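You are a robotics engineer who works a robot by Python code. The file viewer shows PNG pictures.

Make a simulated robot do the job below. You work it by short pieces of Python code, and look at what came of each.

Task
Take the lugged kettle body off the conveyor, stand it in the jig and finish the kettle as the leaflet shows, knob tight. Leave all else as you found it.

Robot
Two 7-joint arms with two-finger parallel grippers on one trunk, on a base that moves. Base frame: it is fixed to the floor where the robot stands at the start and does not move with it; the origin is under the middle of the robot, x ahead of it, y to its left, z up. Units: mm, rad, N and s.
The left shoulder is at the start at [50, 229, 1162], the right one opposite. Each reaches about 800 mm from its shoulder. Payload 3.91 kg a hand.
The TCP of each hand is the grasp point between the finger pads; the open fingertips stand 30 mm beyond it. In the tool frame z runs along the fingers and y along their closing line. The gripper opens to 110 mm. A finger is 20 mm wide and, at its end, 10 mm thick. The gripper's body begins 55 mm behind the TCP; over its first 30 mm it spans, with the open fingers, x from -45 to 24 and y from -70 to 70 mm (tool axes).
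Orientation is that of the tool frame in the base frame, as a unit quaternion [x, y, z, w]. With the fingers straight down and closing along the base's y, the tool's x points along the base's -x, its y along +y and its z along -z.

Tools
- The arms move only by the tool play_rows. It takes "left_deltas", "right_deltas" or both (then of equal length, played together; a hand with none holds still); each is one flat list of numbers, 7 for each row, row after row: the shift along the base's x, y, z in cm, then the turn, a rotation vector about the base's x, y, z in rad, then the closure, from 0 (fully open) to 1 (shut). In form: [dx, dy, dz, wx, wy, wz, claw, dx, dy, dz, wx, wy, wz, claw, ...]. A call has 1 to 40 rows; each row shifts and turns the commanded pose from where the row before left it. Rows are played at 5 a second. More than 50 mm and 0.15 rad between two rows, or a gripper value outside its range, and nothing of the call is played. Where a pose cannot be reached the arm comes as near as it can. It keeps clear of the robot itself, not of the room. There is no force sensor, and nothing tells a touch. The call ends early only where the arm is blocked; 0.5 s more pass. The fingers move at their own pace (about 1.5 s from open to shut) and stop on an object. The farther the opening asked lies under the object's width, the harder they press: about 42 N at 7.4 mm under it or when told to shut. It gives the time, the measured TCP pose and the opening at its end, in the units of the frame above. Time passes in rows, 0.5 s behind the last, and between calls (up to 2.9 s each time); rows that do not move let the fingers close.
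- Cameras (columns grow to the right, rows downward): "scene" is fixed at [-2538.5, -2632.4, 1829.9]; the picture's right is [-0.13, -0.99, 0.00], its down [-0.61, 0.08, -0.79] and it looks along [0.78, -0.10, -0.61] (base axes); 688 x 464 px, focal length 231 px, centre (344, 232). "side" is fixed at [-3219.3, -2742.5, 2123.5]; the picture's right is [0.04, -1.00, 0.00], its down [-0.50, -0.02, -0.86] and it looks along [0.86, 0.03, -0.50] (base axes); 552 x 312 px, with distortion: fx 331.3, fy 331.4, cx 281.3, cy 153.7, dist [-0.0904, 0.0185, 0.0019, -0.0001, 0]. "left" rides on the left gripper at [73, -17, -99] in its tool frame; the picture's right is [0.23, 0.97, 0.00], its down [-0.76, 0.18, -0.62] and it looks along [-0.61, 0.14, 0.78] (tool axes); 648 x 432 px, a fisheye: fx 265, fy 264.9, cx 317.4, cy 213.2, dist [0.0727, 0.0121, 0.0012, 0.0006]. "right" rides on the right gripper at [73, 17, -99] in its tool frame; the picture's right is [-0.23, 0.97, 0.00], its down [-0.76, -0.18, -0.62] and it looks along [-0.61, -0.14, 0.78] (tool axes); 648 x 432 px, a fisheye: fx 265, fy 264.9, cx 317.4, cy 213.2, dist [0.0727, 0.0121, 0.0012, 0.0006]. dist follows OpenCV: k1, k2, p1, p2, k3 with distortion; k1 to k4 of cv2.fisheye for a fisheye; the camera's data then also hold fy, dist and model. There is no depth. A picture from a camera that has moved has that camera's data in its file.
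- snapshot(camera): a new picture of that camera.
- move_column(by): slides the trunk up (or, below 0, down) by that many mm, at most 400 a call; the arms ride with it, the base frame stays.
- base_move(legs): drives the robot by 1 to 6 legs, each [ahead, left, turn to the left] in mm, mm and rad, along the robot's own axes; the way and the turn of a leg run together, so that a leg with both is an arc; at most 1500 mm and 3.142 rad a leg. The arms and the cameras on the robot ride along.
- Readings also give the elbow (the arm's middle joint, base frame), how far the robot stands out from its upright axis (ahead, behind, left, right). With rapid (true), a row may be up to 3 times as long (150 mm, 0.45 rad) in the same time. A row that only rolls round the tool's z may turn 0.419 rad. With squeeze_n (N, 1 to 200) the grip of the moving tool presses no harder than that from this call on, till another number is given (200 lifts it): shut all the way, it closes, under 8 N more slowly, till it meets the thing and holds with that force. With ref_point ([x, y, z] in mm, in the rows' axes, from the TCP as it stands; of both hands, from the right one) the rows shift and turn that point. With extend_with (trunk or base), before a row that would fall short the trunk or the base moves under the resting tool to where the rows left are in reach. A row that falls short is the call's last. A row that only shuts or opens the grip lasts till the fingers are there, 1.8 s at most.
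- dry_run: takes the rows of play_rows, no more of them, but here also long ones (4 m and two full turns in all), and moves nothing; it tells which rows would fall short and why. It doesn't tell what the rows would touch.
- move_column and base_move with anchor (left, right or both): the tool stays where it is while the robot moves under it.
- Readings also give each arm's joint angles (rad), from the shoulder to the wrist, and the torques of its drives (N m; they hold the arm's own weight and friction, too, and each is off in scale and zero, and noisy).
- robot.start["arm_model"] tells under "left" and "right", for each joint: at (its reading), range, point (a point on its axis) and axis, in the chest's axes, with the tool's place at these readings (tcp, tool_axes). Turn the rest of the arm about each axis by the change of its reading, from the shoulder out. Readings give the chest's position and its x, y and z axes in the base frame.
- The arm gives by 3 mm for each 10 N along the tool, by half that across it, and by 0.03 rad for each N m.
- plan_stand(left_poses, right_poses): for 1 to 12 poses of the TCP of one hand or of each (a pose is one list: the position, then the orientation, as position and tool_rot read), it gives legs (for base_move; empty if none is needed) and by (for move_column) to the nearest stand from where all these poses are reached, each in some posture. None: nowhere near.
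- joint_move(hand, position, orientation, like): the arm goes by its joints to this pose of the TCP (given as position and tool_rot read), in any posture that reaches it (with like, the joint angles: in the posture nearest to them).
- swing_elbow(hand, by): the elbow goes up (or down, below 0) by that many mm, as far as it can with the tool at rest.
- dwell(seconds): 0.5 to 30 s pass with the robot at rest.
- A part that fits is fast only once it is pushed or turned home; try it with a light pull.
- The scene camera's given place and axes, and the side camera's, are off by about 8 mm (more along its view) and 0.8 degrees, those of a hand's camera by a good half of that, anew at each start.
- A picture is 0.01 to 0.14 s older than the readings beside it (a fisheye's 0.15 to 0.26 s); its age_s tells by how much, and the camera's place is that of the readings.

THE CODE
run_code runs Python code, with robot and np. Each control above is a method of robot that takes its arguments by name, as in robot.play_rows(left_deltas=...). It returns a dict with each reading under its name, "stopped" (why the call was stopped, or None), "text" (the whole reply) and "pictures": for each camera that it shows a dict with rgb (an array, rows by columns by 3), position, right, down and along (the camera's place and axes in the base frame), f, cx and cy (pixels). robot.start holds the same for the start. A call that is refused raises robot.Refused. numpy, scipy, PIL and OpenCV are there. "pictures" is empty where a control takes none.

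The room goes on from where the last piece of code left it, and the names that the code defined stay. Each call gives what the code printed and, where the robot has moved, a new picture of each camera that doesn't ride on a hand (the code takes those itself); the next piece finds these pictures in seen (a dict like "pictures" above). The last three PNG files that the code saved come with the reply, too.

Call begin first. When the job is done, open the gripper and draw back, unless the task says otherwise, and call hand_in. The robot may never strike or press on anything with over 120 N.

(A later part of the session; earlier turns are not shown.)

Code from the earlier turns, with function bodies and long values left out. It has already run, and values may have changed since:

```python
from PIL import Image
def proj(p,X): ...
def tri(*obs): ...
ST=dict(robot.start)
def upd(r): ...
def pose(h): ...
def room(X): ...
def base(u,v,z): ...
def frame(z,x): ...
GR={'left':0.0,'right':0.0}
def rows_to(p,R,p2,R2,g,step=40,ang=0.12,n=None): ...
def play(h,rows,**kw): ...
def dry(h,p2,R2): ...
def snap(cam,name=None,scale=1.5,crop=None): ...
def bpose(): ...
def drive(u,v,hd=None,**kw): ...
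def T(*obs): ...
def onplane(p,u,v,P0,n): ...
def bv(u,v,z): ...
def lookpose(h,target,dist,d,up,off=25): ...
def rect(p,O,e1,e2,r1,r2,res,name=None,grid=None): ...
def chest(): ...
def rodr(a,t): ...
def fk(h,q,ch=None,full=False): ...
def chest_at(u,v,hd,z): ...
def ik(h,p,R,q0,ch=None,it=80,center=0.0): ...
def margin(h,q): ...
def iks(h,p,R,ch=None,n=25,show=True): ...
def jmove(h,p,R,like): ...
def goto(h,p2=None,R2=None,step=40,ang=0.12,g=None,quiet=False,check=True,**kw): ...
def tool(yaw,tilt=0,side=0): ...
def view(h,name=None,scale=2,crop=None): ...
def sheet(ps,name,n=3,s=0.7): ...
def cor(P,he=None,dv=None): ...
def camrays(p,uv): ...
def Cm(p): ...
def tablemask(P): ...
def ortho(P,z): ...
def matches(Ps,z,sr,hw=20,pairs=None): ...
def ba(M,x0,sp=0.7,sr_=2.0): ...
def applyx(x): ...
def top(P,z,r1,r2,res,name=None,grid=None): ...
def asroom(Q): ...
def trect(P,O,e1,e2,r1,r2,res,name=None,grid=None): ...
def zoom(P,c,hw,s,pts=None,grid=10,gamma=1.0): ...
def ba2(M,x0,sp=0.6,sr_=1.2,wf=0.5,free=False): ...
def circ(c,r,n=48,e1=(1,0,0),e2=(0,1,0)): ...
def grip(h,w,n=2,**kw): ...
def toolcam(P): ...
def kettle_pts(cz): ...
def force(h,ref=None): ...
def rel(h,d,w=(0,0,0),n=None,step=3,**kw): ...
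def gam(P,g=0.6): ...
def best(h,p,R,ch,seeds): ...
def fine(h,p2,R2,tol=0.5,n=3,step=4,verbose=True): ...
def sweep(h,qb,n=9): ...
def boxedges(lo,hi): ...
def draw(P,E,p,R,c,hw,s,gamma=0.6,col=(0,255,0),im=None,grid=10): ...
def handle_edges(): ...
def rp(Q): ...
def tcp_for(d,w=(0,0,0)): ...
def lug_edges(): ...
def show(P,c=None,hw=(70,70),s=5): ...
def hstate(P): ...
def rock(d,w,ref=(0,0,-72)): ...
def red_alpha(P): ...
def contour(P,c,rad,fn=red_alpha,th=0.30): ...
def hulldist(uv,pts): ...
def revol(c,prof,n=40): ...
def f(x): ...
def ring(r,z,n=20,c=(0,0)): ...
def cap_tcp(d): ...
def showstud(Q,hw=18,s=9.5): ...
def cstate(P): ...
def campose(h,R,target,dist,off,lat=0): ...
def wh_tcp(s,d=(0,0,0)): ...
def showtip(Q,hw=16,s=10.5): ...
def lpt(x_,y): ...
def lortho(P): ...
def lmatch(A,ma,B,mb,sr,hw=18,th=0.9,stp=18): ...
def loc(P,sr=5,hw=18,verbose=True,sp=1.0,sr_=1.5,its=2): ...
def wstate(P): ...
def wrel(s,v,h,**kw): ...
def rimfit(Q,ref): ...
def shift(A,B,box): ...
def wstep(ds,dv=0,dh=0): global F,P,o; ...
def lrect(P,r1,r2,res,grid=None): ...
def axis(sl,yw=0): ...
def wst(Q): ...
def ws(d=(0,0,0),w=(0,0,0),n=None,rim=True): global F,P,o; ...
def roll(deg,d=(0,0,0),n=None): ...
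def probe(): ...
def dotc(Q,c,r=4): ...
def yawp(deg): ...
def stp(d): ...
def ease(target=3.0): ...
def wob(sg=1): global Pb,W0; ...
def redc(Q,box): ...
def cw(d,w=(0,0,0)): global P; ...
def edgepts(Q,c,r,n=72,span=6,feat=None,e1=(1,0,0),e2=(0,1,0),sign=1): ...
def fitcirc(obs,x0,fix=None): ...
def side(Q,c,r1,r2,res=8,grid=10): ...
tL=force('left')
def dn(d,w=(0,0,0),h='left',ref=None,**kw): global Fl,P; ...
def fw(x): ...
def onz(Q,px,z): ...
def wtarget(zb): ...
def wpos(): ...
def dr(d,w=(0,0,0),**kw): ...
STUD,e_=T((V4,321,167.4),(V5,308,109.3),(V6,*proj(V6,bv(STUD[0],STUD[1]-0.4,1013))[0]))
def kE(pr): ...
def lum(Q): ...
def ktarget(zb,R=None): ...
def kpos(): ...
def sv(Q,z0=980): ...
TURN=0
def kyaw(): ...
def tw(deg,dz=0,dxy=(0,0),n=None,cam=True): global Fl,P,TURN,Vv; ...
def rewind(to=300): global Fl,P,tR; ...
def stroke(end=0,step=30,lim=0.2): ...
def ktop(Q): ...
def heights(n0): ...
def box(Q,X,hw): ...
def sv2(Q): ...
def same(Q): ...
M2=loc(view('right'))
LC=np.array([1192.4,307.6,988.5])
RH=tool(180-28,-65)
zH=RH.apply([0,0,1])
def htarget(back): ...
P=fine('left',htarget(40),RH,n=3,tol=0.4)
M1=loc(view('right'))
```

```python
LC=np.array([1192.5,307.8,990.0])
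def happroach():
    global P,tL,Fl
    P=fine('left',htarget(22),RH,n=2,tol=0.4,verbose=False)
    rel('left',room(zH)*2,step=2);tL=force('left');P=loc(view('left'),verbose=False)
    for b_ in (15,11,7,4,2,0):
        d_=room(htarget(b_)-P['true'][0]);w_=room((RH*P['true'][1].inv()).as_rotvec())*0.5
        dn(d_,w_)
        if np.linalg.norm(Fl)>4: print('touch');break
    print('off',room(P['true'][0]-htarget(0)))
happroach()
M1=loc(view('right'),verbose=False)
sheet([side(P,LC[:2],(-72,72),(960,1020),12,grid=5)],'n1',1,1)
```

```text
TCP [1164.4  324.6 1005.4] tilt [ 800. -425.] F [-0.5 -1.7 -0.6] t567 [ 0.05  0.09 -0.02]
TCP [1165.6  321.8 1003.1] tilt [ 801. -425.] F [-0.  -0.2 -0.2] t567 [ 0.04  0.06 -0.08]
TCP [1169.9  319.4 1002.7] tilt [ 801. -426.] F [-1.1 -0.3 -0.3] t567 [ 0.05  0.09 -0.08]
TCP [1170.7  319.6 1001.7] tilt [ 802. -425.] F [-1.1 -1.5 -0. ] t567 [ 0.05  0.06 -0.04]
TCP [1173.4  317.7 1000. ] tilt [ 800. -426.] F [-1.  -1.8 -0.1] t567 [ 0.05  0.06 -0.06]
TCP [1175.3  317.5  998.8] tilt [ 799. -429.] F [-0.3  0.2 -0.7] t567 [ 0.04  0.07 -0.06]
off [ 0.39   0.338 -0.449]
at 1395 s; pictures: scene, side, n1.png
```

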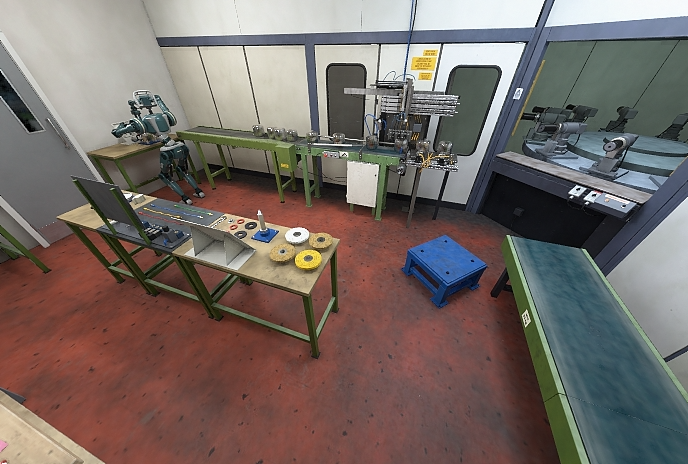

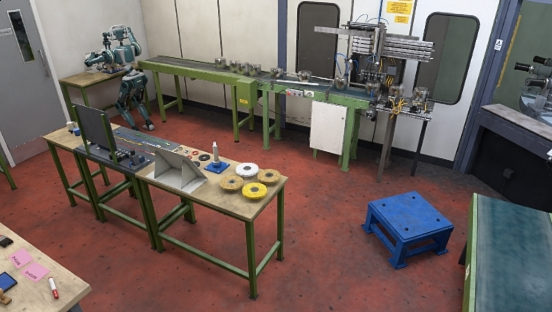

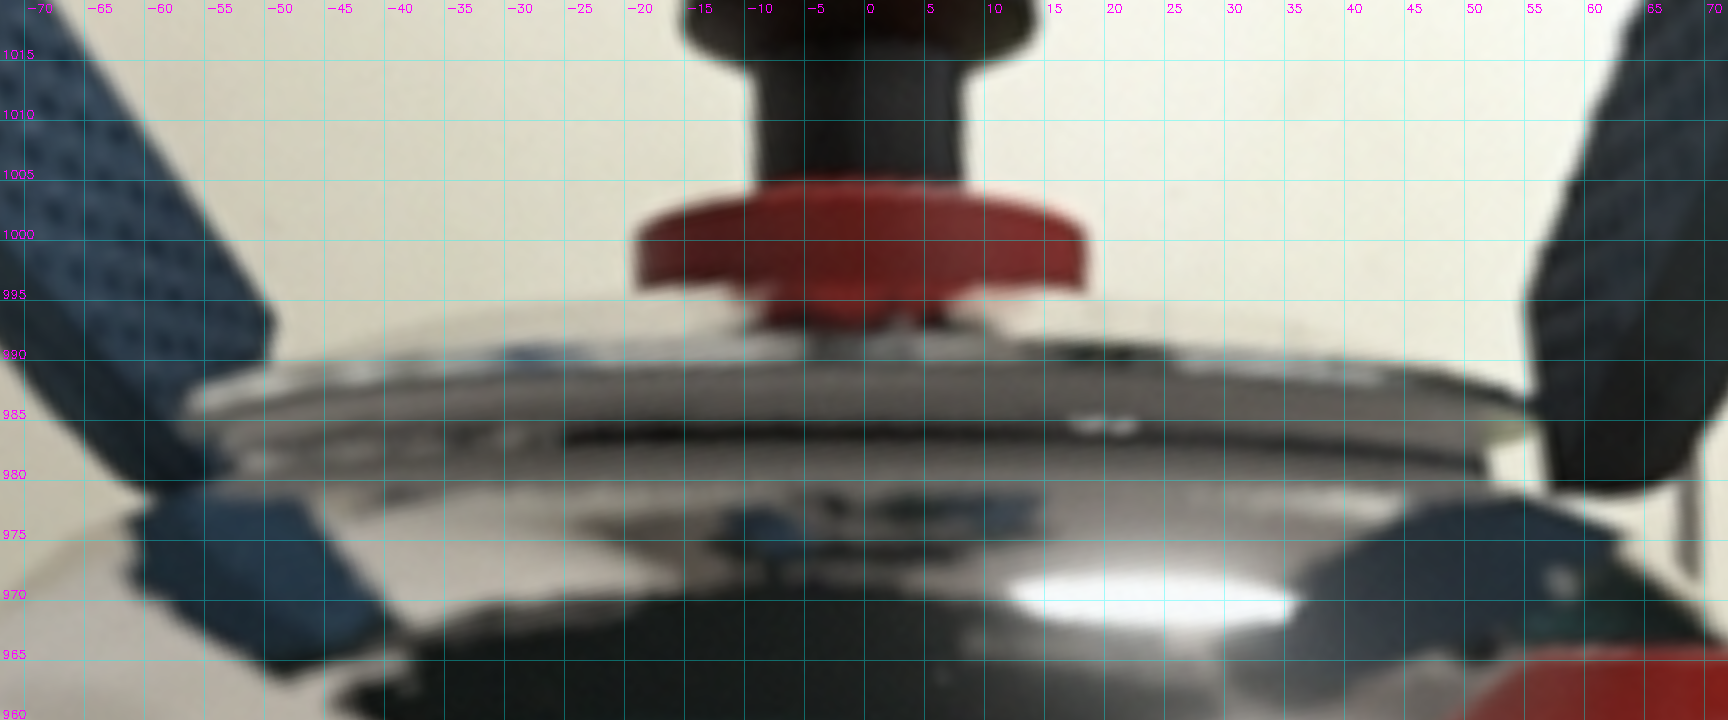

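```python
Pa=P
dn((0.3,-0.5,-0.8))
M0=loc(view('right'),verbose=False)
grip('left',0,2,squeeze_n=6);print(force('left',tL))
grip('left',0,2,squeeze_n=30);print(force('left',tL))
P=loc(view('left'));M1=loc(view('right'),verbose=False)
sheet([side(P,LC[:2],(-72,72),(960,1020),12,grid=5)],'n1',1,1)
sheet([top(Q,983,(1110,1265),(235,380),6,grid=10) for Q in (M0,M1)],'n2',2,1)
```

```text
TCP [1175.2  316.2  998.8] tilt [ 799. -427.] F [-0.3  0.1  0.1] t567 [ 0.06  0.06 -0.06]
left width 105.2
[ 0.4  0.5 -0.4]
left width 104.5
[-0.4 -0.9 -0.2]
loc n 0 7 res 0.28 dv [ 0.231 -0.355  0.128 -0.077 -0.137 -0.186] sd [0.951 0.402 0.431] TCP [1175.246  316.617  998.771]
at 1399 s; pictures: scene, side, n1.png, n2.png
```

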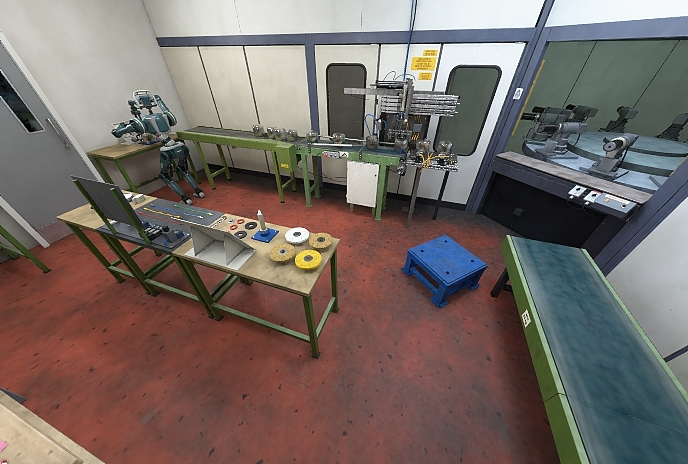

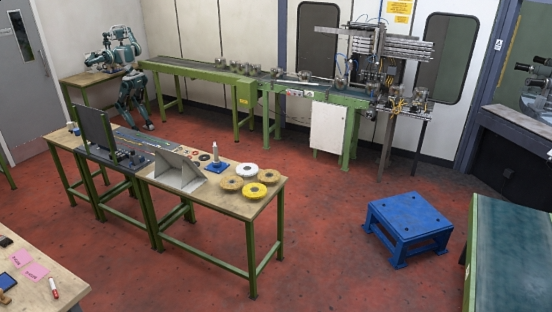

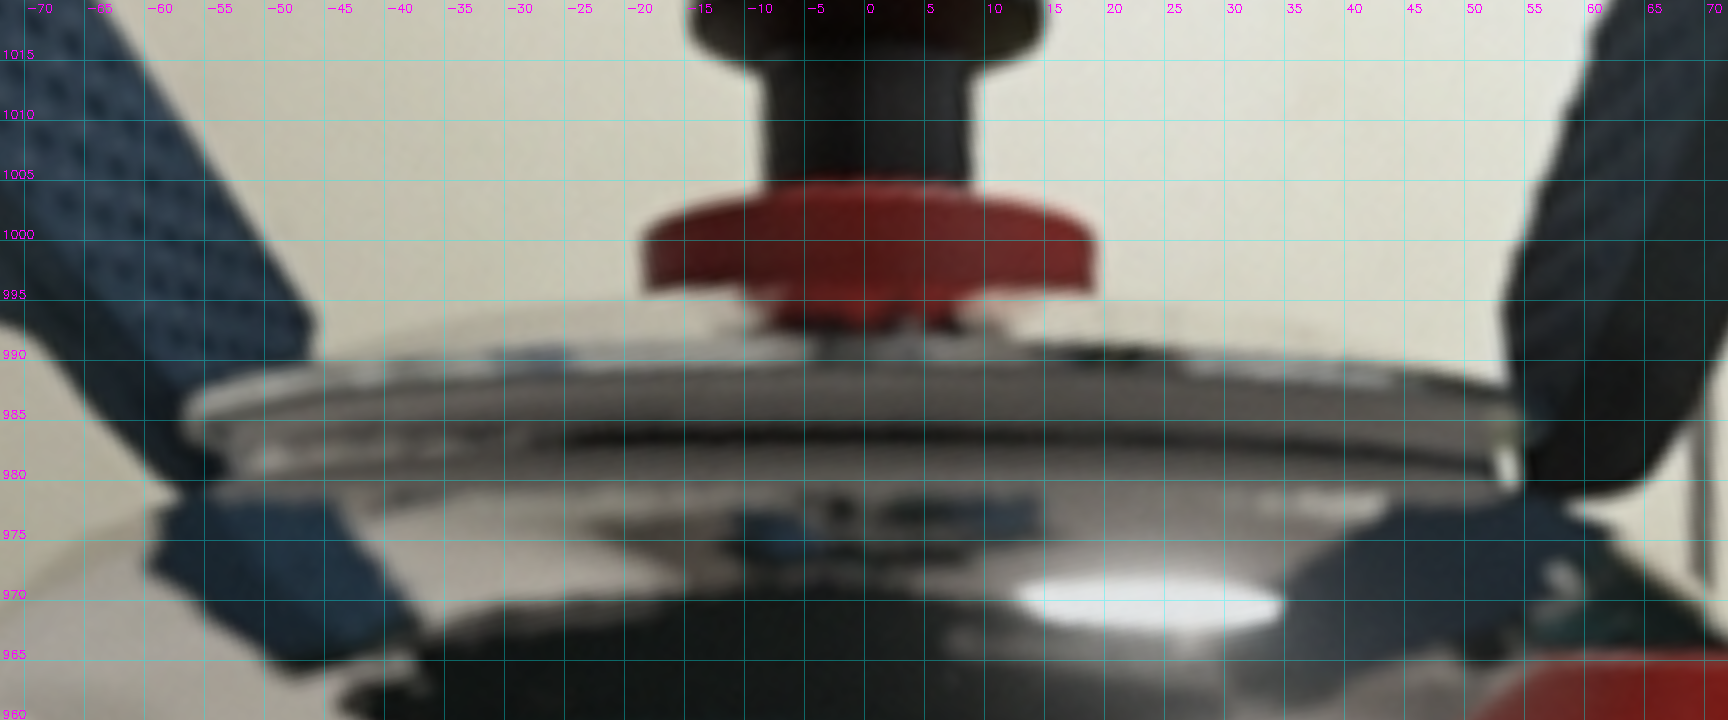

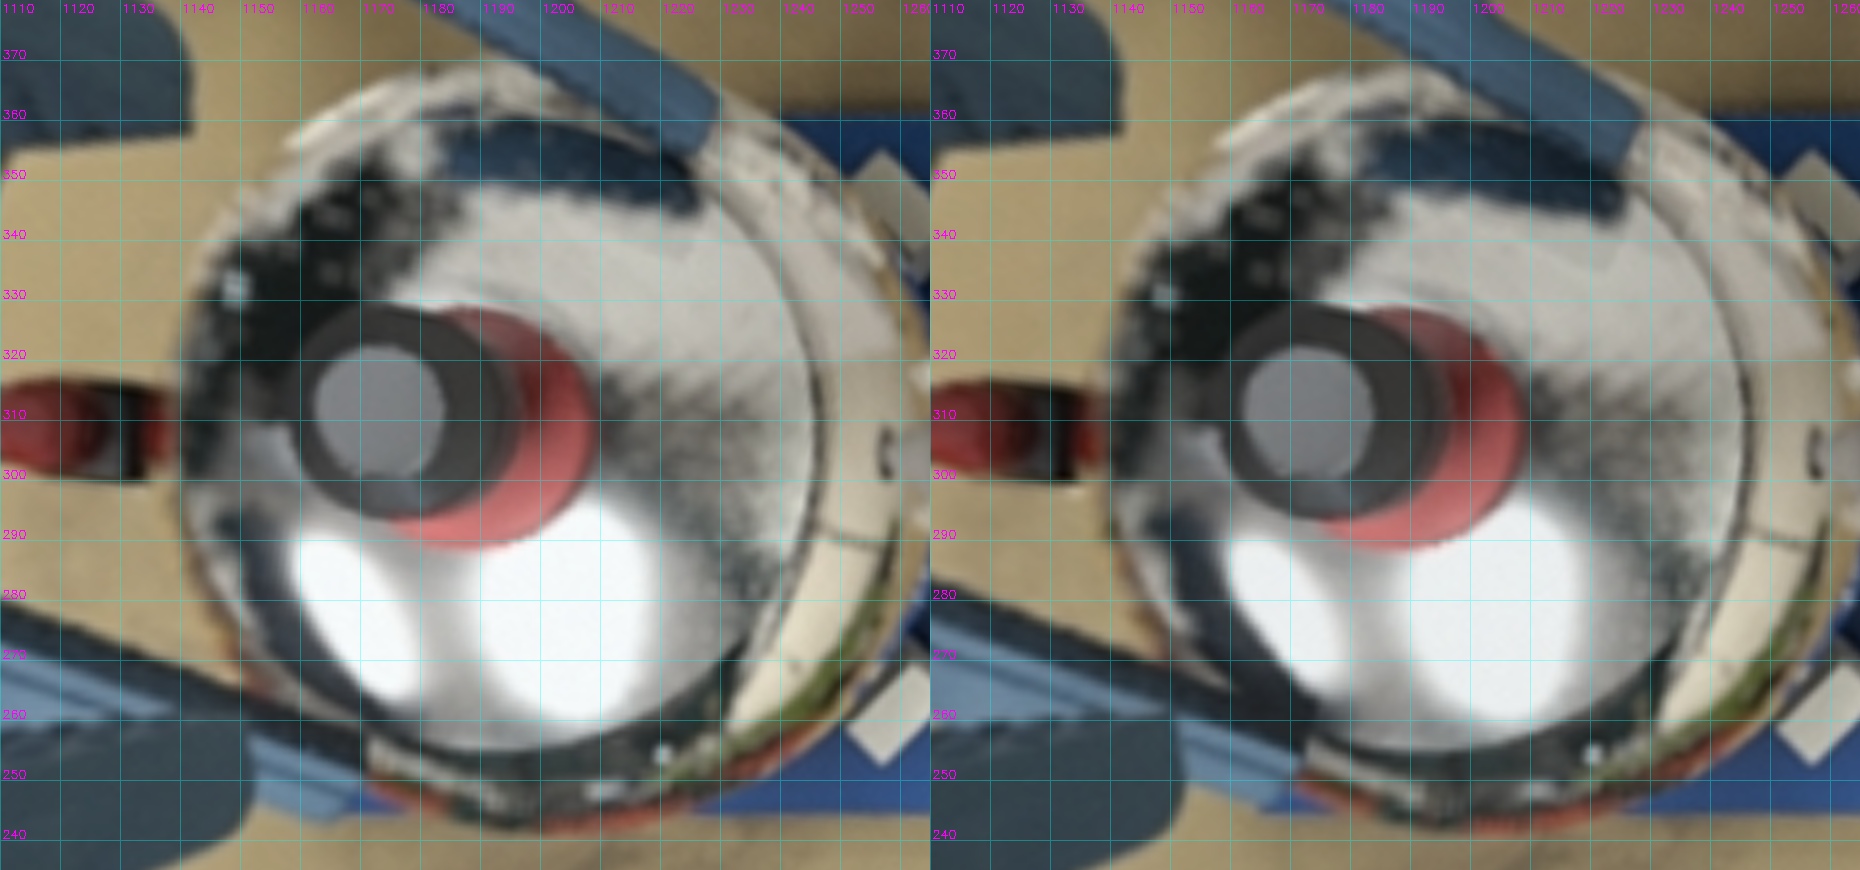

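```python
Vh=P
STUD[:2]=[1192.5,307.6]
goto('right',ktarget(1030,tool(10,0)),tool(10,0),step=10)
print(dry('right',ktarget(1002,tool(10,0)),tool(10,0)))
goto('right',ktarget(1012,tool(10,0)),tool(10,0),step=6)
P=fine('right',ktarget(1002,tool(10,0)),tool(10,0),n=3,tol=0.4)
r=robot.dry_run(right_deltas=[0,0,0,0,0,np.radians(10),GR['right']]*29);print(r['text'][:600])
Vv=view('left')
sheet([P,Vv],'n1',2,1.5)
print(room(pose('left')[0]),force('left',tL))
```

```text
right room [1192.36   306.419 1070.8  ] err [-0.311 -1.364 -0.8  ] rot err 0.005 w 46.4 q [ 2.29  0.33 -2.12  1.63 -0.89  1.32  2.42]
every row is in reach
right room [1192.55   308.744 1054.2  ] err [-0.121  0.961  0.6  ] rot err 0.007 w 46.4 q [ 2.26  0.33 -2.13  1.65 -0.91  1.28  2.42]
  fine [1192.314  307.198 1054.123] d [  0.357   0.585 -10.523] w [ 0.84  -5.874 -3.705] dv [ 1.2 -0.8 -0.1 -1.1 -1.1  0.9]
  fine [1193.656  308.586 1043.813] d [-0.985 -0.804 -0.213] w [-0.097  2.581 -4.136] dv [-0.7  0.1 -0.  -0.7 -0.4  1.8]
  fine [1192.66   308.311 1043.864] d [ 0.011 -0.528 -0.264] w [-0.64   2.829  4.134] dv [ 0.2  0.1  0.5 -0.4 -0.4  1.1]
  fine [1193.105  307.49  1043.165] d [-0.434  0.293  0.435] w [0.659 2.399 3.829] dv [-0.2  0.1  0.  -0.4 -0.2  1. ]
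every row is in reach
[1174.077  317.908  999.4  ] [-0.2 -1.2 -0.5]
at 1406 s; pictures: scene, side, n1.png
```

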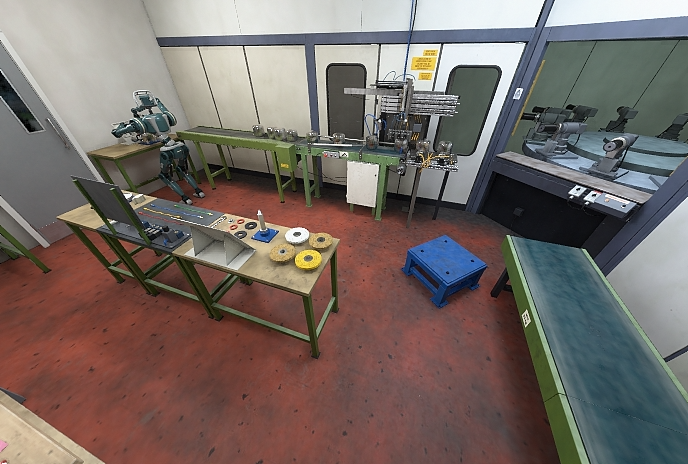

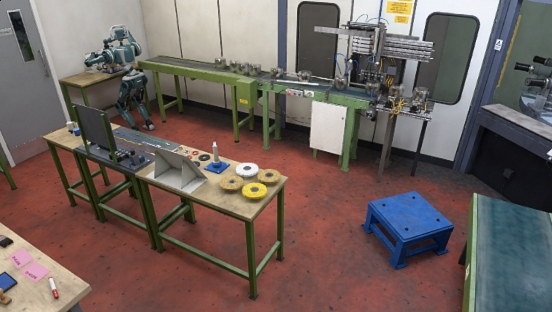

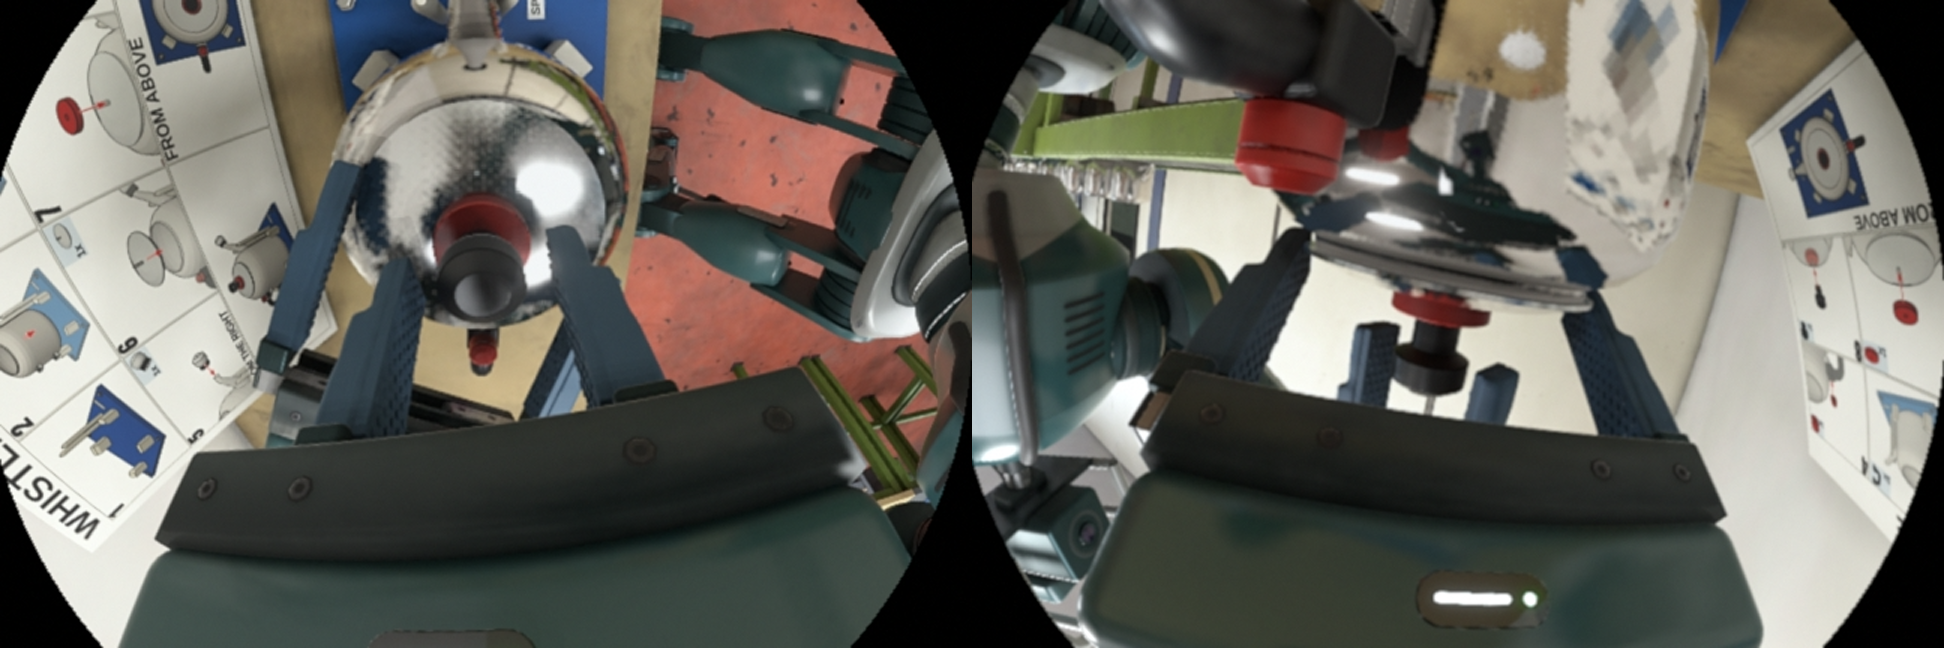

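```python
tR=force('right');print(tR[6])
grip('right',0,2,squeeze_n=6);grip('right',0,2,squeeze_n=200)
YAW=[10];Fl=force('right',tR);print(Fl,ST['left_width'])
Vb2=view('left')
def tw(deg,dz=0,dxy=(0,0),n=None):
    global P,Fl,TURN,Vv
    n=n or max(2,int(np.ceil(abs(deg)/6)))
    rel('right',(dxy[0],dxy[1],dz),(0,0,-np.radians(deg)),n=n);TURN+=deg;YAW[0]-=deg
    Fl=force('right',tR);t7=force('right')[6];FL=force('left',tL);P=loc(view('right'),verbose=False);Vv=view('left')
    print('turn',TURN,'yaw %.0f'%kyaw(),'knob',np.round(kpos(),1),'F',Fl,'t7 %.2f'%t7,'| left F',FL,'w',ST['left_width'],'lid px',shift(Vb2,Vv,(270,165,360,192))[0],'cap px',shift(Vb2,Vv,(185,90,250,135))[0])
    return t7
TURN=1500
for d_ in (-3,-3,-4,-10,-10,-15,-15,-20,-20,-20,-20,-20):
    t7=tw(d_,dz=-d_/360)
```

```text
0.05
right width 29.4
right width 28.1
[-0.6  2.7 -0.1] 104.5
turn 1497 yaw 13 knob [1193.2  307.6 1002. ] F [0.  1.9 0.3] t7 -0.34 | left F [-1.2 -1.9 -0.4] w 104.5 lid px [-0.17  0.  ] cap px [0. 0.]
turn 1494 yaw 16 knob [1193.2  307.5 1002. ] F [ 1.   4.3 -0.3] t7 -0.33 | left F [-1.3 -2.4 -0.6] w 104.5 lid px [-0.17  0.  ] cap px [0.   0.17]
turn 1490 yaw 20 knob [1193.2  307.7 1001.8] F [-0.6  2.3 -0.8] t7 -0.33 | left F [-1.3 -3.  -1.2] w 104.5 lid px [0. 0.] cap px [0.   0.17]
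turn 1480 yaw 30 knob [1193.3  307.6 1001.5] F [-1.1  4.2 -0.4] t7 -0.31 | left F [-0.7 -2.7 -0.4] w 104.5 lid px [0.17 0.17] cap px [0.   0.33]
turn 1470 yaw 40 knob [1193.1  308.  1001.6] F [ 0.3  3.1 -1.2] t7 -0.29 | left F [-0.7 -3.3 -0.3] w 104.5 lid px [0.5  0.17] cap px [0.   0.33]
turn 1455 yaw 55 knob [1193.1  307.6 1002. ] F [1.2 5.2 1.3] t7 -0.25 | left F [-1.6 -3.6 -0.4] w 104.5 lid px [-1.   -0.17] cap px [0.   0.33]
turn 1440 yaw 70 knob [1193.1  308.1 1002.3] F [ 0.5  5.9 -1.1] t7 -0.21 | left F [ 0.1 -2.1 -0.4] w 104.5 lid px [-0.83  0.  ] cap px [0.   0.83]
turn 1420 yaw 90 knob [1193.3  308.3 1002.2] F [-0.8  5.4 -0.8] t7 -0.16 | left F [ 0.1 -2.9  0. ] w 104.5 lid px [-1.5   0.17] cap px [0.17 1.5 ]
turn 1400 yaw 110 knob [1193.   308.3 1002.7] F [-0.1  5.8  0.4] t7 -0.13 | left F [ 0.7 -2.4  0.5] w 104.5 lid px [2.5  1.33] cap px [0.17 1.33]
turn 1380 yaw 130 knob [1192.8  308.  1002.5] F [-2.6  6.8 -0.2] t7 -0.08 | left F [ 0.4 -2.8  0.3] w 104.5 lid px [2.33 1.33] cap px [0.   1.17]
turn 1360 yaw 150 knob [1191.9  308.5 1002. ] F [-0.   5.7  0.1] t7 -0.03 | left F [-0.8 -2.2  0.1] w 104.5 lid px [1.  0.5] cap px [0.   0.17]
turn 1340 yaw 170 knob [1191.7  308.4 1002.2] F [-2.6  6.3 -1.9] t7 -0.02 | left F [ 0.4 -1.4 -0.3] w 104.5 lid px [0.67 0.5 ] cap px [0.   0.33]
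at 1431 s; pictures: scene, side
```

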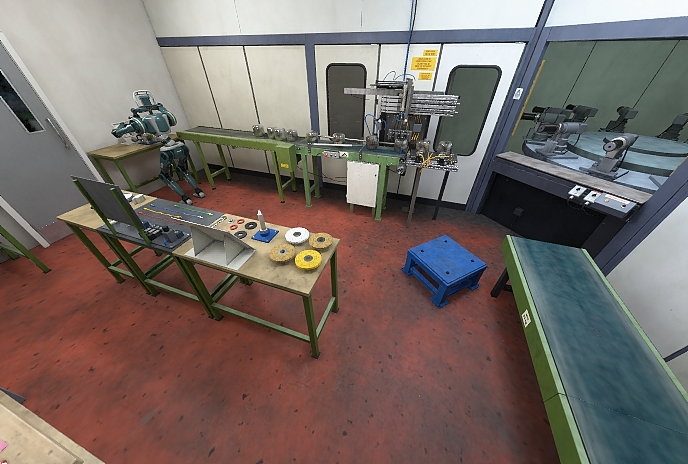

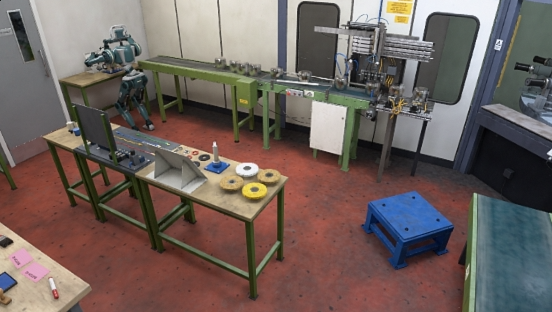

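```python
def regrip(to):
    global P,tR,Fl
    grip('right',46,2)
    rel('right',(0,0,0),(0,0,np.radians(to-YAW[0])),n=int(np.ceil(abs(to-YAW[0])/16)));YAW[0]=to
    zk=1002+(1500-TURN)/360
    P=fine('right',ktarget(zk,tool(to,0)),tool(to,0),n=2,tol=0.4,verbose=False)
    tR=force('right');print('before grip',np.round(kpos(),1),'q',np.round(ST['right_joint angles'],2))
    grip('right',0,2,squeeze_n=6);grip('right',0,2,squeeze_n=200)
    Fl=force('right',tR);print('F',Fl)
def unscrew(end=290,stop=-1e9,step=45):
    while YAW[0]<end-1 and TURN>stop:
        d_=min(step,end-YAW[0],TURN-stop);tw(-d_,dz=d_/360+float(np.clip((Fl[2]-0.5)*0.1,-0.3,0.3)))
STUD[:2]=[1192.6,307.9]
unscrew(290)
regrip(20);unscrew(290)
regrip(20);unscrew(290)
print(TURN)
sheet([side(Vh,LC[:2],(-40,40),(980,1040),12,grid=5),side({**Vh,'rgb':Vv['rgb']},LC[:2],(-40,40),(980,1040),12,grid=5)],'n1',2,1)
```

```text
turn 1295 yaw -145 knob [1191.8  308.2 1001.8] F [-4.1  6.1  0.4] t7 -0.01 | left F [ 1.4  0.1 -0.4] w 104.5 lid px [-0.33  0.17] cap px [0.   0.33]
turn 1250 yaw -100 knob [1191.7  307.3 1002.6] F [-2.   3.9  0.4] t7 0.00 | left F [ 0.6 -0.6 -0.9] w 104.5 lid px [-0.33  0.17] cap px [0. 0.]
turn 1220 yaw -70 knob [1191.7  307.1 1002.8] F [-0.4  5.3  1.2] t7 -0.01 | left F [-0.7 -1.3 -0.7] w 104.5 lid px [-0.67  0.  ] cap px [ 0.   -0.17]
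right width 46.3
before grip [1192.4  307.9 1003.1] q [ 2.24  0.33 -2.12  1.65 -0.94  1.28  2.27]
right width 28.9
right width 27.7
F [-0.2  0.1 -0.4]
turn 1175 yaw 65 knob [1192.8  307.6 1003.6] F [ 0.2  1.5 -0.7] t7 -0.01 | left F [ 0.3 -0.4 -0.9] w 104.5 lid px [-1.17 -0.5 ] cap px [0. 0.]
turn 1130 yaw 110 knob [1192.5  308.1 1003.9] F [ 0.3  2.2 -0.7] t7 -0.01 | left F [ 0.5 -0.5 -0.9] w 104.5 lid px [4. 1.] cap px [0. 0.]
turn 1085 yaw 155 knob [1192.3  308.3 1003.6] F [ 0.4  3.2 -1.4] t7 -0.02 | left F [-0.3 -0.9 -0.3] w 104.5 lid px [1.5 0.5] cap px [0. 0.]
turn 1040 yaw -160 knob [1192.2  308.2 1003.1] F [0.4 3.7 1. ] t7 -0.03 | left F [-0.4 -1.3 -0.3] w 104.5 lid px [-0.33 -0.17] cap px [0.17 0.  ]
turn 995 yaw -115 knob [1191.4  307.7 1003.7] F [0.5 4.7 0.7] t7 -0.01 | left F [-0.3 -0.7 -0.8] w 104.5 lid px [0.   0.17] cap px [ 0.   -0.17]
turn 950 yaw -70 knob [1191.8  307.8 1004.3] F [1.2 4.8 0.4] t7 -0.02 | left F [-0.  -0.2 -1. ] w 104.5 lid px [-0.17  0.17] cap px [ 0.   -0.17]
right width 46.3
before grip [1192.4  308.2 1002.7] q [ 2.22  0.34 -2.1   1.66 -0.96  1.29  2.27]
right width 28.9
right width 28.4
F [-0.4  0.1 -0.1]
turn 905 yaw 65 knob [1193.1  307.8 1003.4] F [ 1.1  5.3 -2.6] t7 0.11 | left F [-1.2 -1.7  0. ] w 104.5 lid px [-1.   -0.33] cap px [0.   0.17]
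turn 860 yaw 110 knob [1192.5  308.5 1003.5] F [-0.2  2.1 -3.8] t7 -0.01 | left F [-1.1 -1.7 -0.2] w 104.5 lid px [2.  0.5] cap px [0. 0.]
turn 815 yaw 155 knob [1191.9  308.5 1003.2] F [-0.2  2.7 -4.2] t7 -0.01 | left F [-0.8 -2.1  0.2] w 104.5 lid px [1.33 0.5 ] cap px [0.   0.17]
turn 770 yaw -160 knob [1192.   308.6 1003. ] F [ 0.6  3.2 -1.4] t7 0.07 | left F [ 0.9  0.2 -0. ] w 104.5 lid px [-0.5  -0.17] cap px [0. 0.]
turn 725 yaw -115 knob [1191.7  307.8 1003.8] F [ 0.6  3.3 -1.2] t7 -0.02 | left F [ 0.9  0.9 -0.5] w 104.5 lid px [-0.17  0.17] cap px [0.17 0.  ]
turn 680 yaw -70 knob [1192.   307.7 1004.3] F [-0.6  5.3 -1. ] t7 0.01 | left F [-0.1 -0.3 -0.4] w 104.5 lid px [-0.33  0.17] cap px [0. 0.]
680
at 1495 s; pictures: scene, side, n1.png
```

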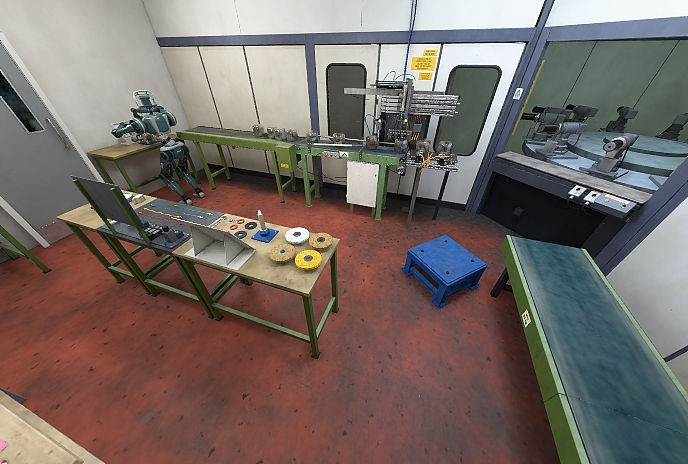

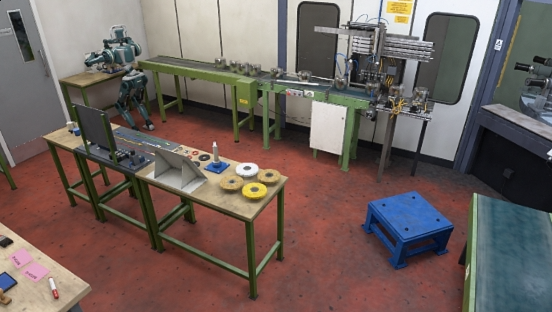

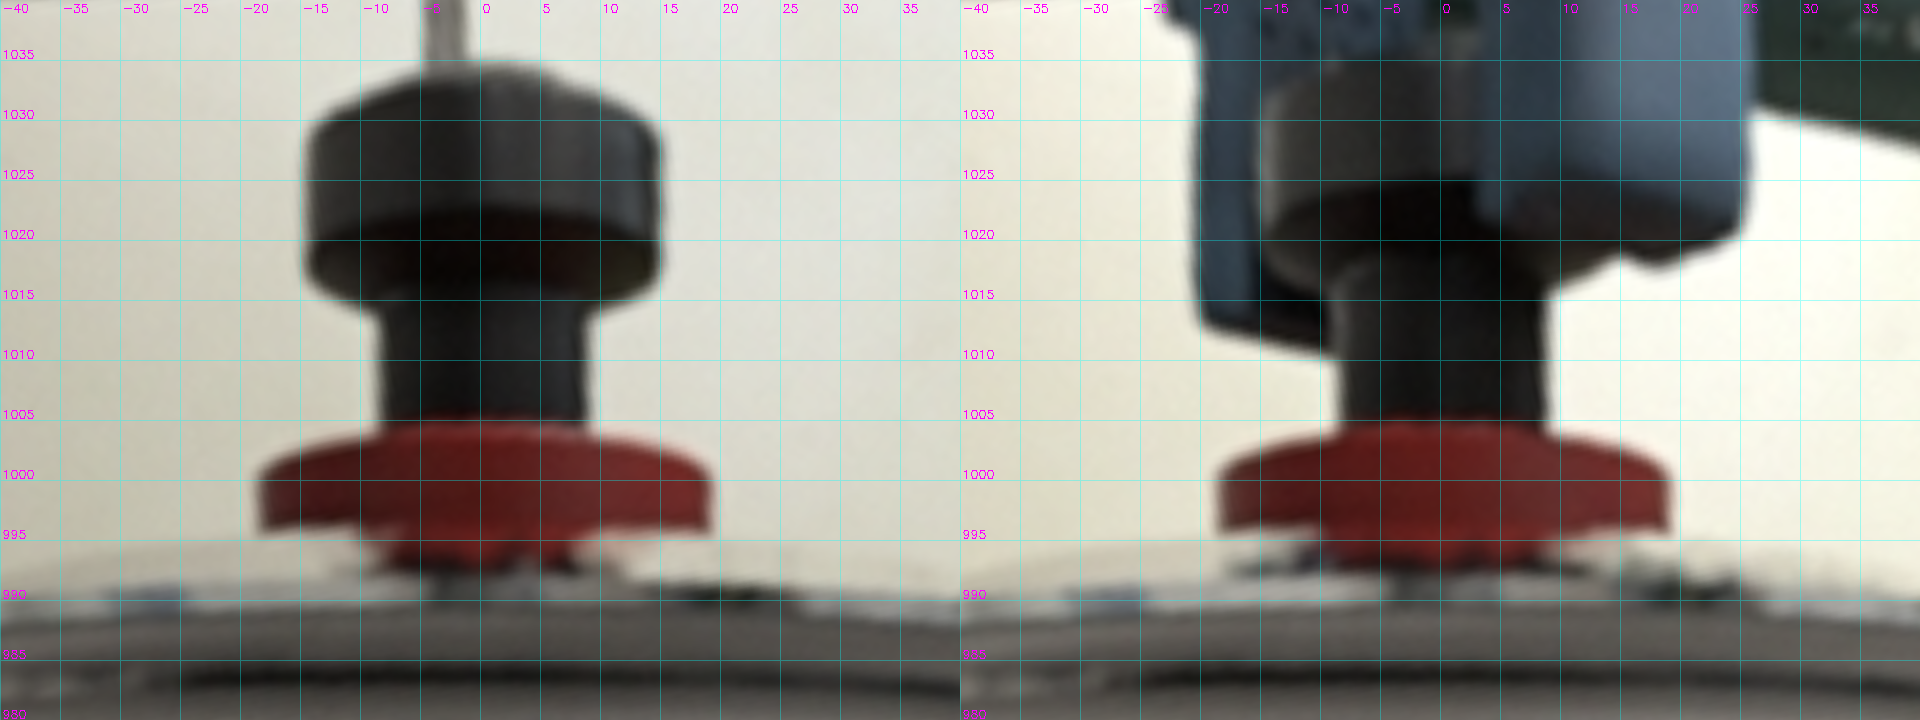

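```python
regrip(20);unscrew(290,step=68)
regrip(20);unscrew(290,step=68)
regrip(20);unscrew(270,step=63)
print(TURN)
for k in range(5):
    dr((0,0,1.0));print('    knob',np.round(kpos(),1),'left F',force('left',tL))
    if Fl[2]<-4: print('still held');break
Vv=view('left')
sheet([side(Vh,LC[:2],(-40,40),(985,1050),12,grid=5),side({**Vh,'rgb':Vv['rgb']},LC[:2],(-40,40),(985,1050),12,grid=5)],'n1',2,1)
```

```text
right width 46.4
before grip [1192.5  307.9 1004.7] q [ 2.22  0.34 -2.1   1.65 -0.96  1.3   2.28]
right width 28.9
right width 28.2
F [-1.2  0.2 -0.5]
turn 612 yaw 88 knob [1192.6  308.3 1005.1] F [ 0.9 -0.8 -1.6] t7 -0.01 | left F [ 0.1 -0.2 -0.6] w 104.5 lid px [-1.83 -0.83] cap px [ 0.17 -0.17]
turn 544 yaw 156 knob [1192.8  308.4 1004.8] F [-1.3  3.5 -1.7] t7 0.09 | left F [ 0.7  0.2 -0.1] w 104.5 lid px [1.83 0.83] cap px [0.17 0.5 ]
turn 476 yaw -136 knob [1192.   308.3 1004.8] F [ 0.5  2.3 -2. ] t7 0.00 | left F [ 0.2 -0.1 -1. ] w 104.5 lid px [-0.17  0.  ] cap px [0.17 0.  ]
turn 410 yaw -70 knob [1191.6  307.8 1005.8] F [-1.   5.3 -1.5] t7 -0.02 | left F [-0.3  1.1 -0.5] w 104.5 lid px [-0.67  0.  ] cap px [0.17 0.  ]
right width 46.1
before grip [1193.1  308.2 1005.2] q [ 2.22  0.34 -2.09  1.64 -0.96  1.31  2.28]
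right width 29.0
right width 28.1
F [ 0.1 -0.7  0. ]
turn 342 yaw 88 knob [1192.7  308.2 1005.7] F [0.8 1.4 1.4] t7 -0.03 | left F [-0.9 -1.2 -0.9] w 104.5 lid px [-1.67 -0.67] cap px [0.17 0.  ]
turn 274 yaw 156 knob [1192.   308.  1005.8] F [0.3 3.6 2. ] t7 -0.02 | left F [-0.2 -0.6 -1. ] w 104.5 lid px [1.67 0.5 ] cap px [0.17 0.  ]
turn 206 yaw -136 knob [1192.1  308.  1005.8] F [-1.9  3.9  1. ] t7 -0.02 | left F [ 0.3 -0.4 -0.7] w 104.5 lid px [0.   0.17] cap px [0.17 0.17]
turn 140 yaw -70 knob [1192.1  307.6 1006.7] F [-0.2  5.1  1.1] t7 -0.01 | left F [-0.1  0.3 -1.4] w 104.5 lid px [-0.33  0.17] cap px [0.17 0.  ]
right width 46.0
before grip [1192.8  307.  1006.3] q [ 2.21  0.35 -2.08  1.65 -0.97  1.31  2.28]
right width 29.3
right width 28.2
F [ 0.3 -0.3 -0.3]
turn 77 yaw 83 knob [1193.1  308.1 1006.7] F [-1.9  5.1 -1.1] t7 -0.03 | left F [ 0.6 -1.3 -0.3] w 104.5 lid px [-1.17 -0.17] cap px [0.17 0.67]
turn 14 yaw 146 knob [1192.2  308.4 1006.4] F [-2.9  2.4 -1.5] t7 -0.02 | left F [ 0.3 -1.2 -0.6] w 104.5 lid px [1.17 0.5 ] cap px [0.17 0.33]
turn -49 yaw -150 knob [1192.2  308.5 1005.8] F [-2.4  3.3  1. ] t7 0.01 | left F [ 0.3 -0.4 -0.6] w 104.5 lid px [-0.17  0.  ] cap px [0.17 0.17]
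turn -110 yaw -90 knob [1192.1  307.7 1007.2] F [-0.6  1.2 -2.1] t7 0.02 | left F [ 0.4 -0.1 -1.1] w 104.5 lid px [-0.83  0.  ] cap px [0.17 0.  ]
-110
TCP [1192.4  307.3 1049.2] tilt [-6.  6.] F [-0.4  3.9 -1.6] t567 [-0.07  0.02  0.01]
    knob [1192.   307.7 1007.6] left F [-0.3  0.2 -0.6]
TCP [1191.9  307.6 1050.3] tilt [-5.  3.] F [ 0.6  1.9 -2. ] t567 [-0.49 -0.17  0.01]
    knob [1191.6  307.9 1008.7] left F [ 0.1  0.4 -0.9]
TCP [1192.2  307.7 1051.3] tilt [-5.  6.] F [-0.3  4.9 -1.9] t567 [ 0.03 -0.01  0.  ]
    knob [1191.8  308.1 1009.7] left F [ 0.1 -0.1 -0.6]
TCP [1192.1  308.  1052. ] tilt [-5.  2.] F [ 1.   1.8 -3. ] t567 [-0.49 -0.26  0.01]
    knob [1191.8  308.3 1010.4] left F [-0.6  0.3 -0.6]
TCP [1192.   307.9 1052.9] tilt [-5.  4.] F [-0.2  4.1 -2.5] t567 [-0.2  -0.11  0.01]
    knob [1191.6  308.2 1011.3] left F [-0.2 -0.3 -0.5]
at 1573 s; pictures: scene, side, n1.png
```

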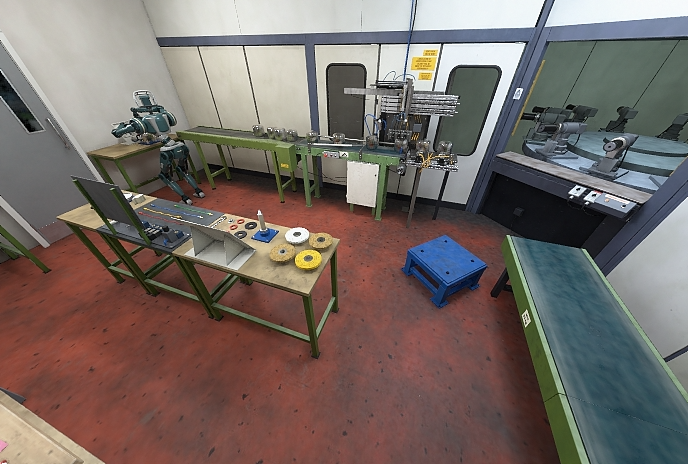

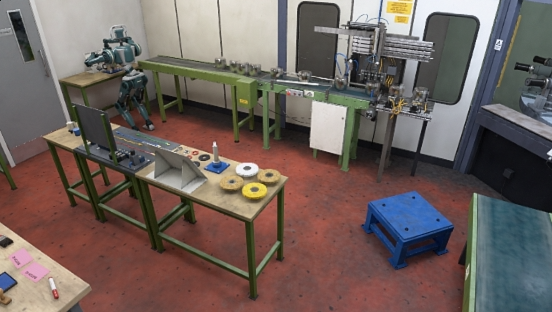

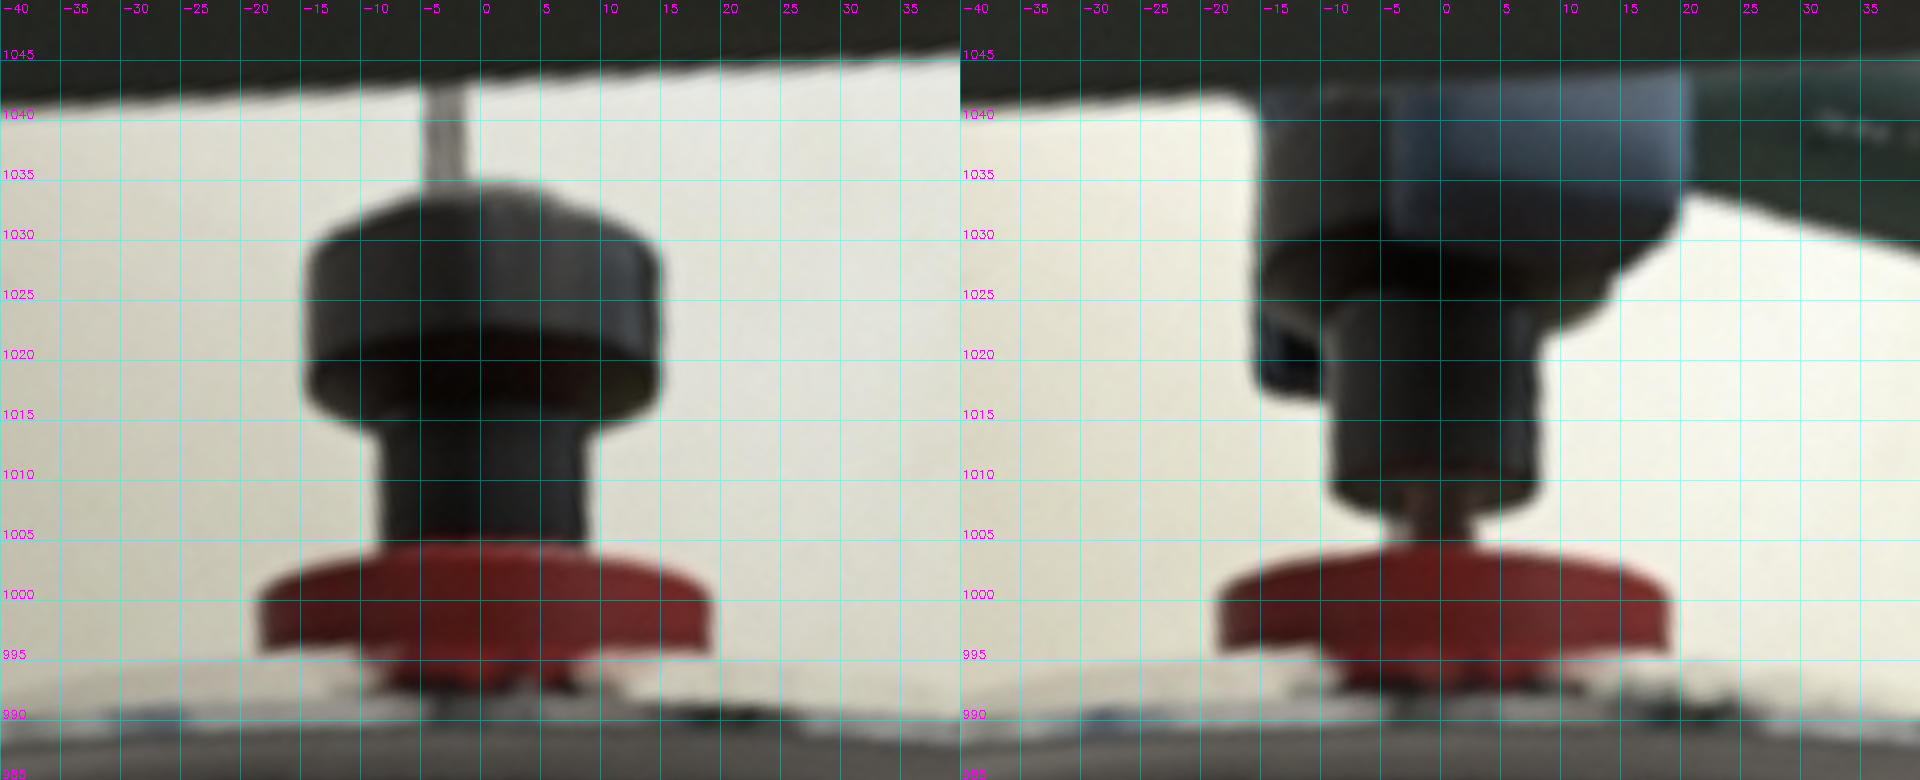

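```python
for k in range(3): dr((0,0,2.5))
PK_=P;print(kpos())
rel('right',(0,0,40),step=8)
goto('right',bv(1300,290,1110),tool(200,0),step=20,ang=0.14)
goto('right',bv(1400,260,1100),tool(100,0),step=20,ang=0.14)
goto('right',bv(1420,260,1070),tool(10,-15),step=20,ang=0.14)
grip('left',110,2,squeeze_n=200)
rel('left',room(-zH)*30+[0,0,4],step=4)
goto('left',htarget(90)+bv(0,0,15),RH,step=12)
goto('left',bv(1110,330,1075),tool(160,-30),step=15,ang=0.1,g=0.45)
goto('left',bv(1175,309,1070),tool(180,0),step=15,ang=0.1)
L1=loc(view('left'))
goto('left',bv(1192,295,1065),tool(90,0),step=15,ang=0.14)
L2=loc(view('left'))
sheet([zoom(Q,proj(Q,bv(1192,308,1001))[0],(45,45),8,gamma=0.8) for Q in (L1,L2)],'n1',2,1)
```

```text
TCP [1192.2  307.8 1055.1] tilt [-5.  5.] F [ 0.1  3.7 -2.5] t567 [-0.07 -0.03  0.01]
TCP [1191.9  308.9 1057.8] tilt [-5.  5.] F [ 1.1  4.4 -2.5] t567 [ 0.04 -0.03  0.01]
TCP [1192.   308.7 1060.7] tilt [-5.  6.] F [ 1.2  3.8 -2.4] t567 [ 0.03 -0.03  0.01]
[1191.6    309.2   1019.072]
right room [1302.037  291.243 1109.2  ] err [ 2.037  1.243 -0.8  ] rot err 0.006 w 28.2 q [ 2.06  0.74 -1.68  1.76 -1.17  1.72 -0.89]
right room [1399.11   258.236 1101.9  ] err [-0.89  -1.764  1.9  ] rot err 0.007 w 28.2 q [ 2.23  1.04 -1.86  1.9  -1.17  1.73  0.67]
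right room [1419.878  262.031 1069.   ] err [-0.122  2.031 -1.   ] rot err 0.006 w 28.2 q [ 2.25  1.17 -2.02  1.85 -1.04  1.56  2.04]
left width 109.9
left room [1103.6    357.589 1053.1  ] err [0.725 2.134 0.767] rot err 0.005 w 109.9 q [ 1.37  0.42 -1.19  1.16 -0.76  1.49  1.82]
left room [1108.252  328.766 1072.7  ] err [-1.748 -1.234 -2.3  ] rot err 0.006 w 60.2 q [ 1.68  0.44 -1.4   1.46 -1.1   1.45  2.28]
left room [1177.615  309.17  1071.1  ] err [2.615 0.17  1.1  ] rot err 0.004 w 60.2 q [ 1.92  0.05 -1.62  1.31 -1.23  1.63  2.84]
loc n 12 146 res 0.20 dv [-2.093  0.268 -0.656 -0.435  1.241  0.373] sd [0.307 0.279 0.308] TCP [1176.369  308.902 1069.984]
left room [1190.92   294.887 1064.9  ] err [-1.08  -0.113 -0.1  ] rot err 0.006 w 60.2 q [ 1.83  0.02 -1.51  1.34 -1.33  1.7   1.34]
loc n 181 0 res 0.12 dv [-1.443 -0.208  0.363  0.437  0.237 -0.125] sd [0.37  0.316 0.134] TCP [1190.946  295.466 1064.743]
at 1597 s; pictures: scene, side, n1.png
```

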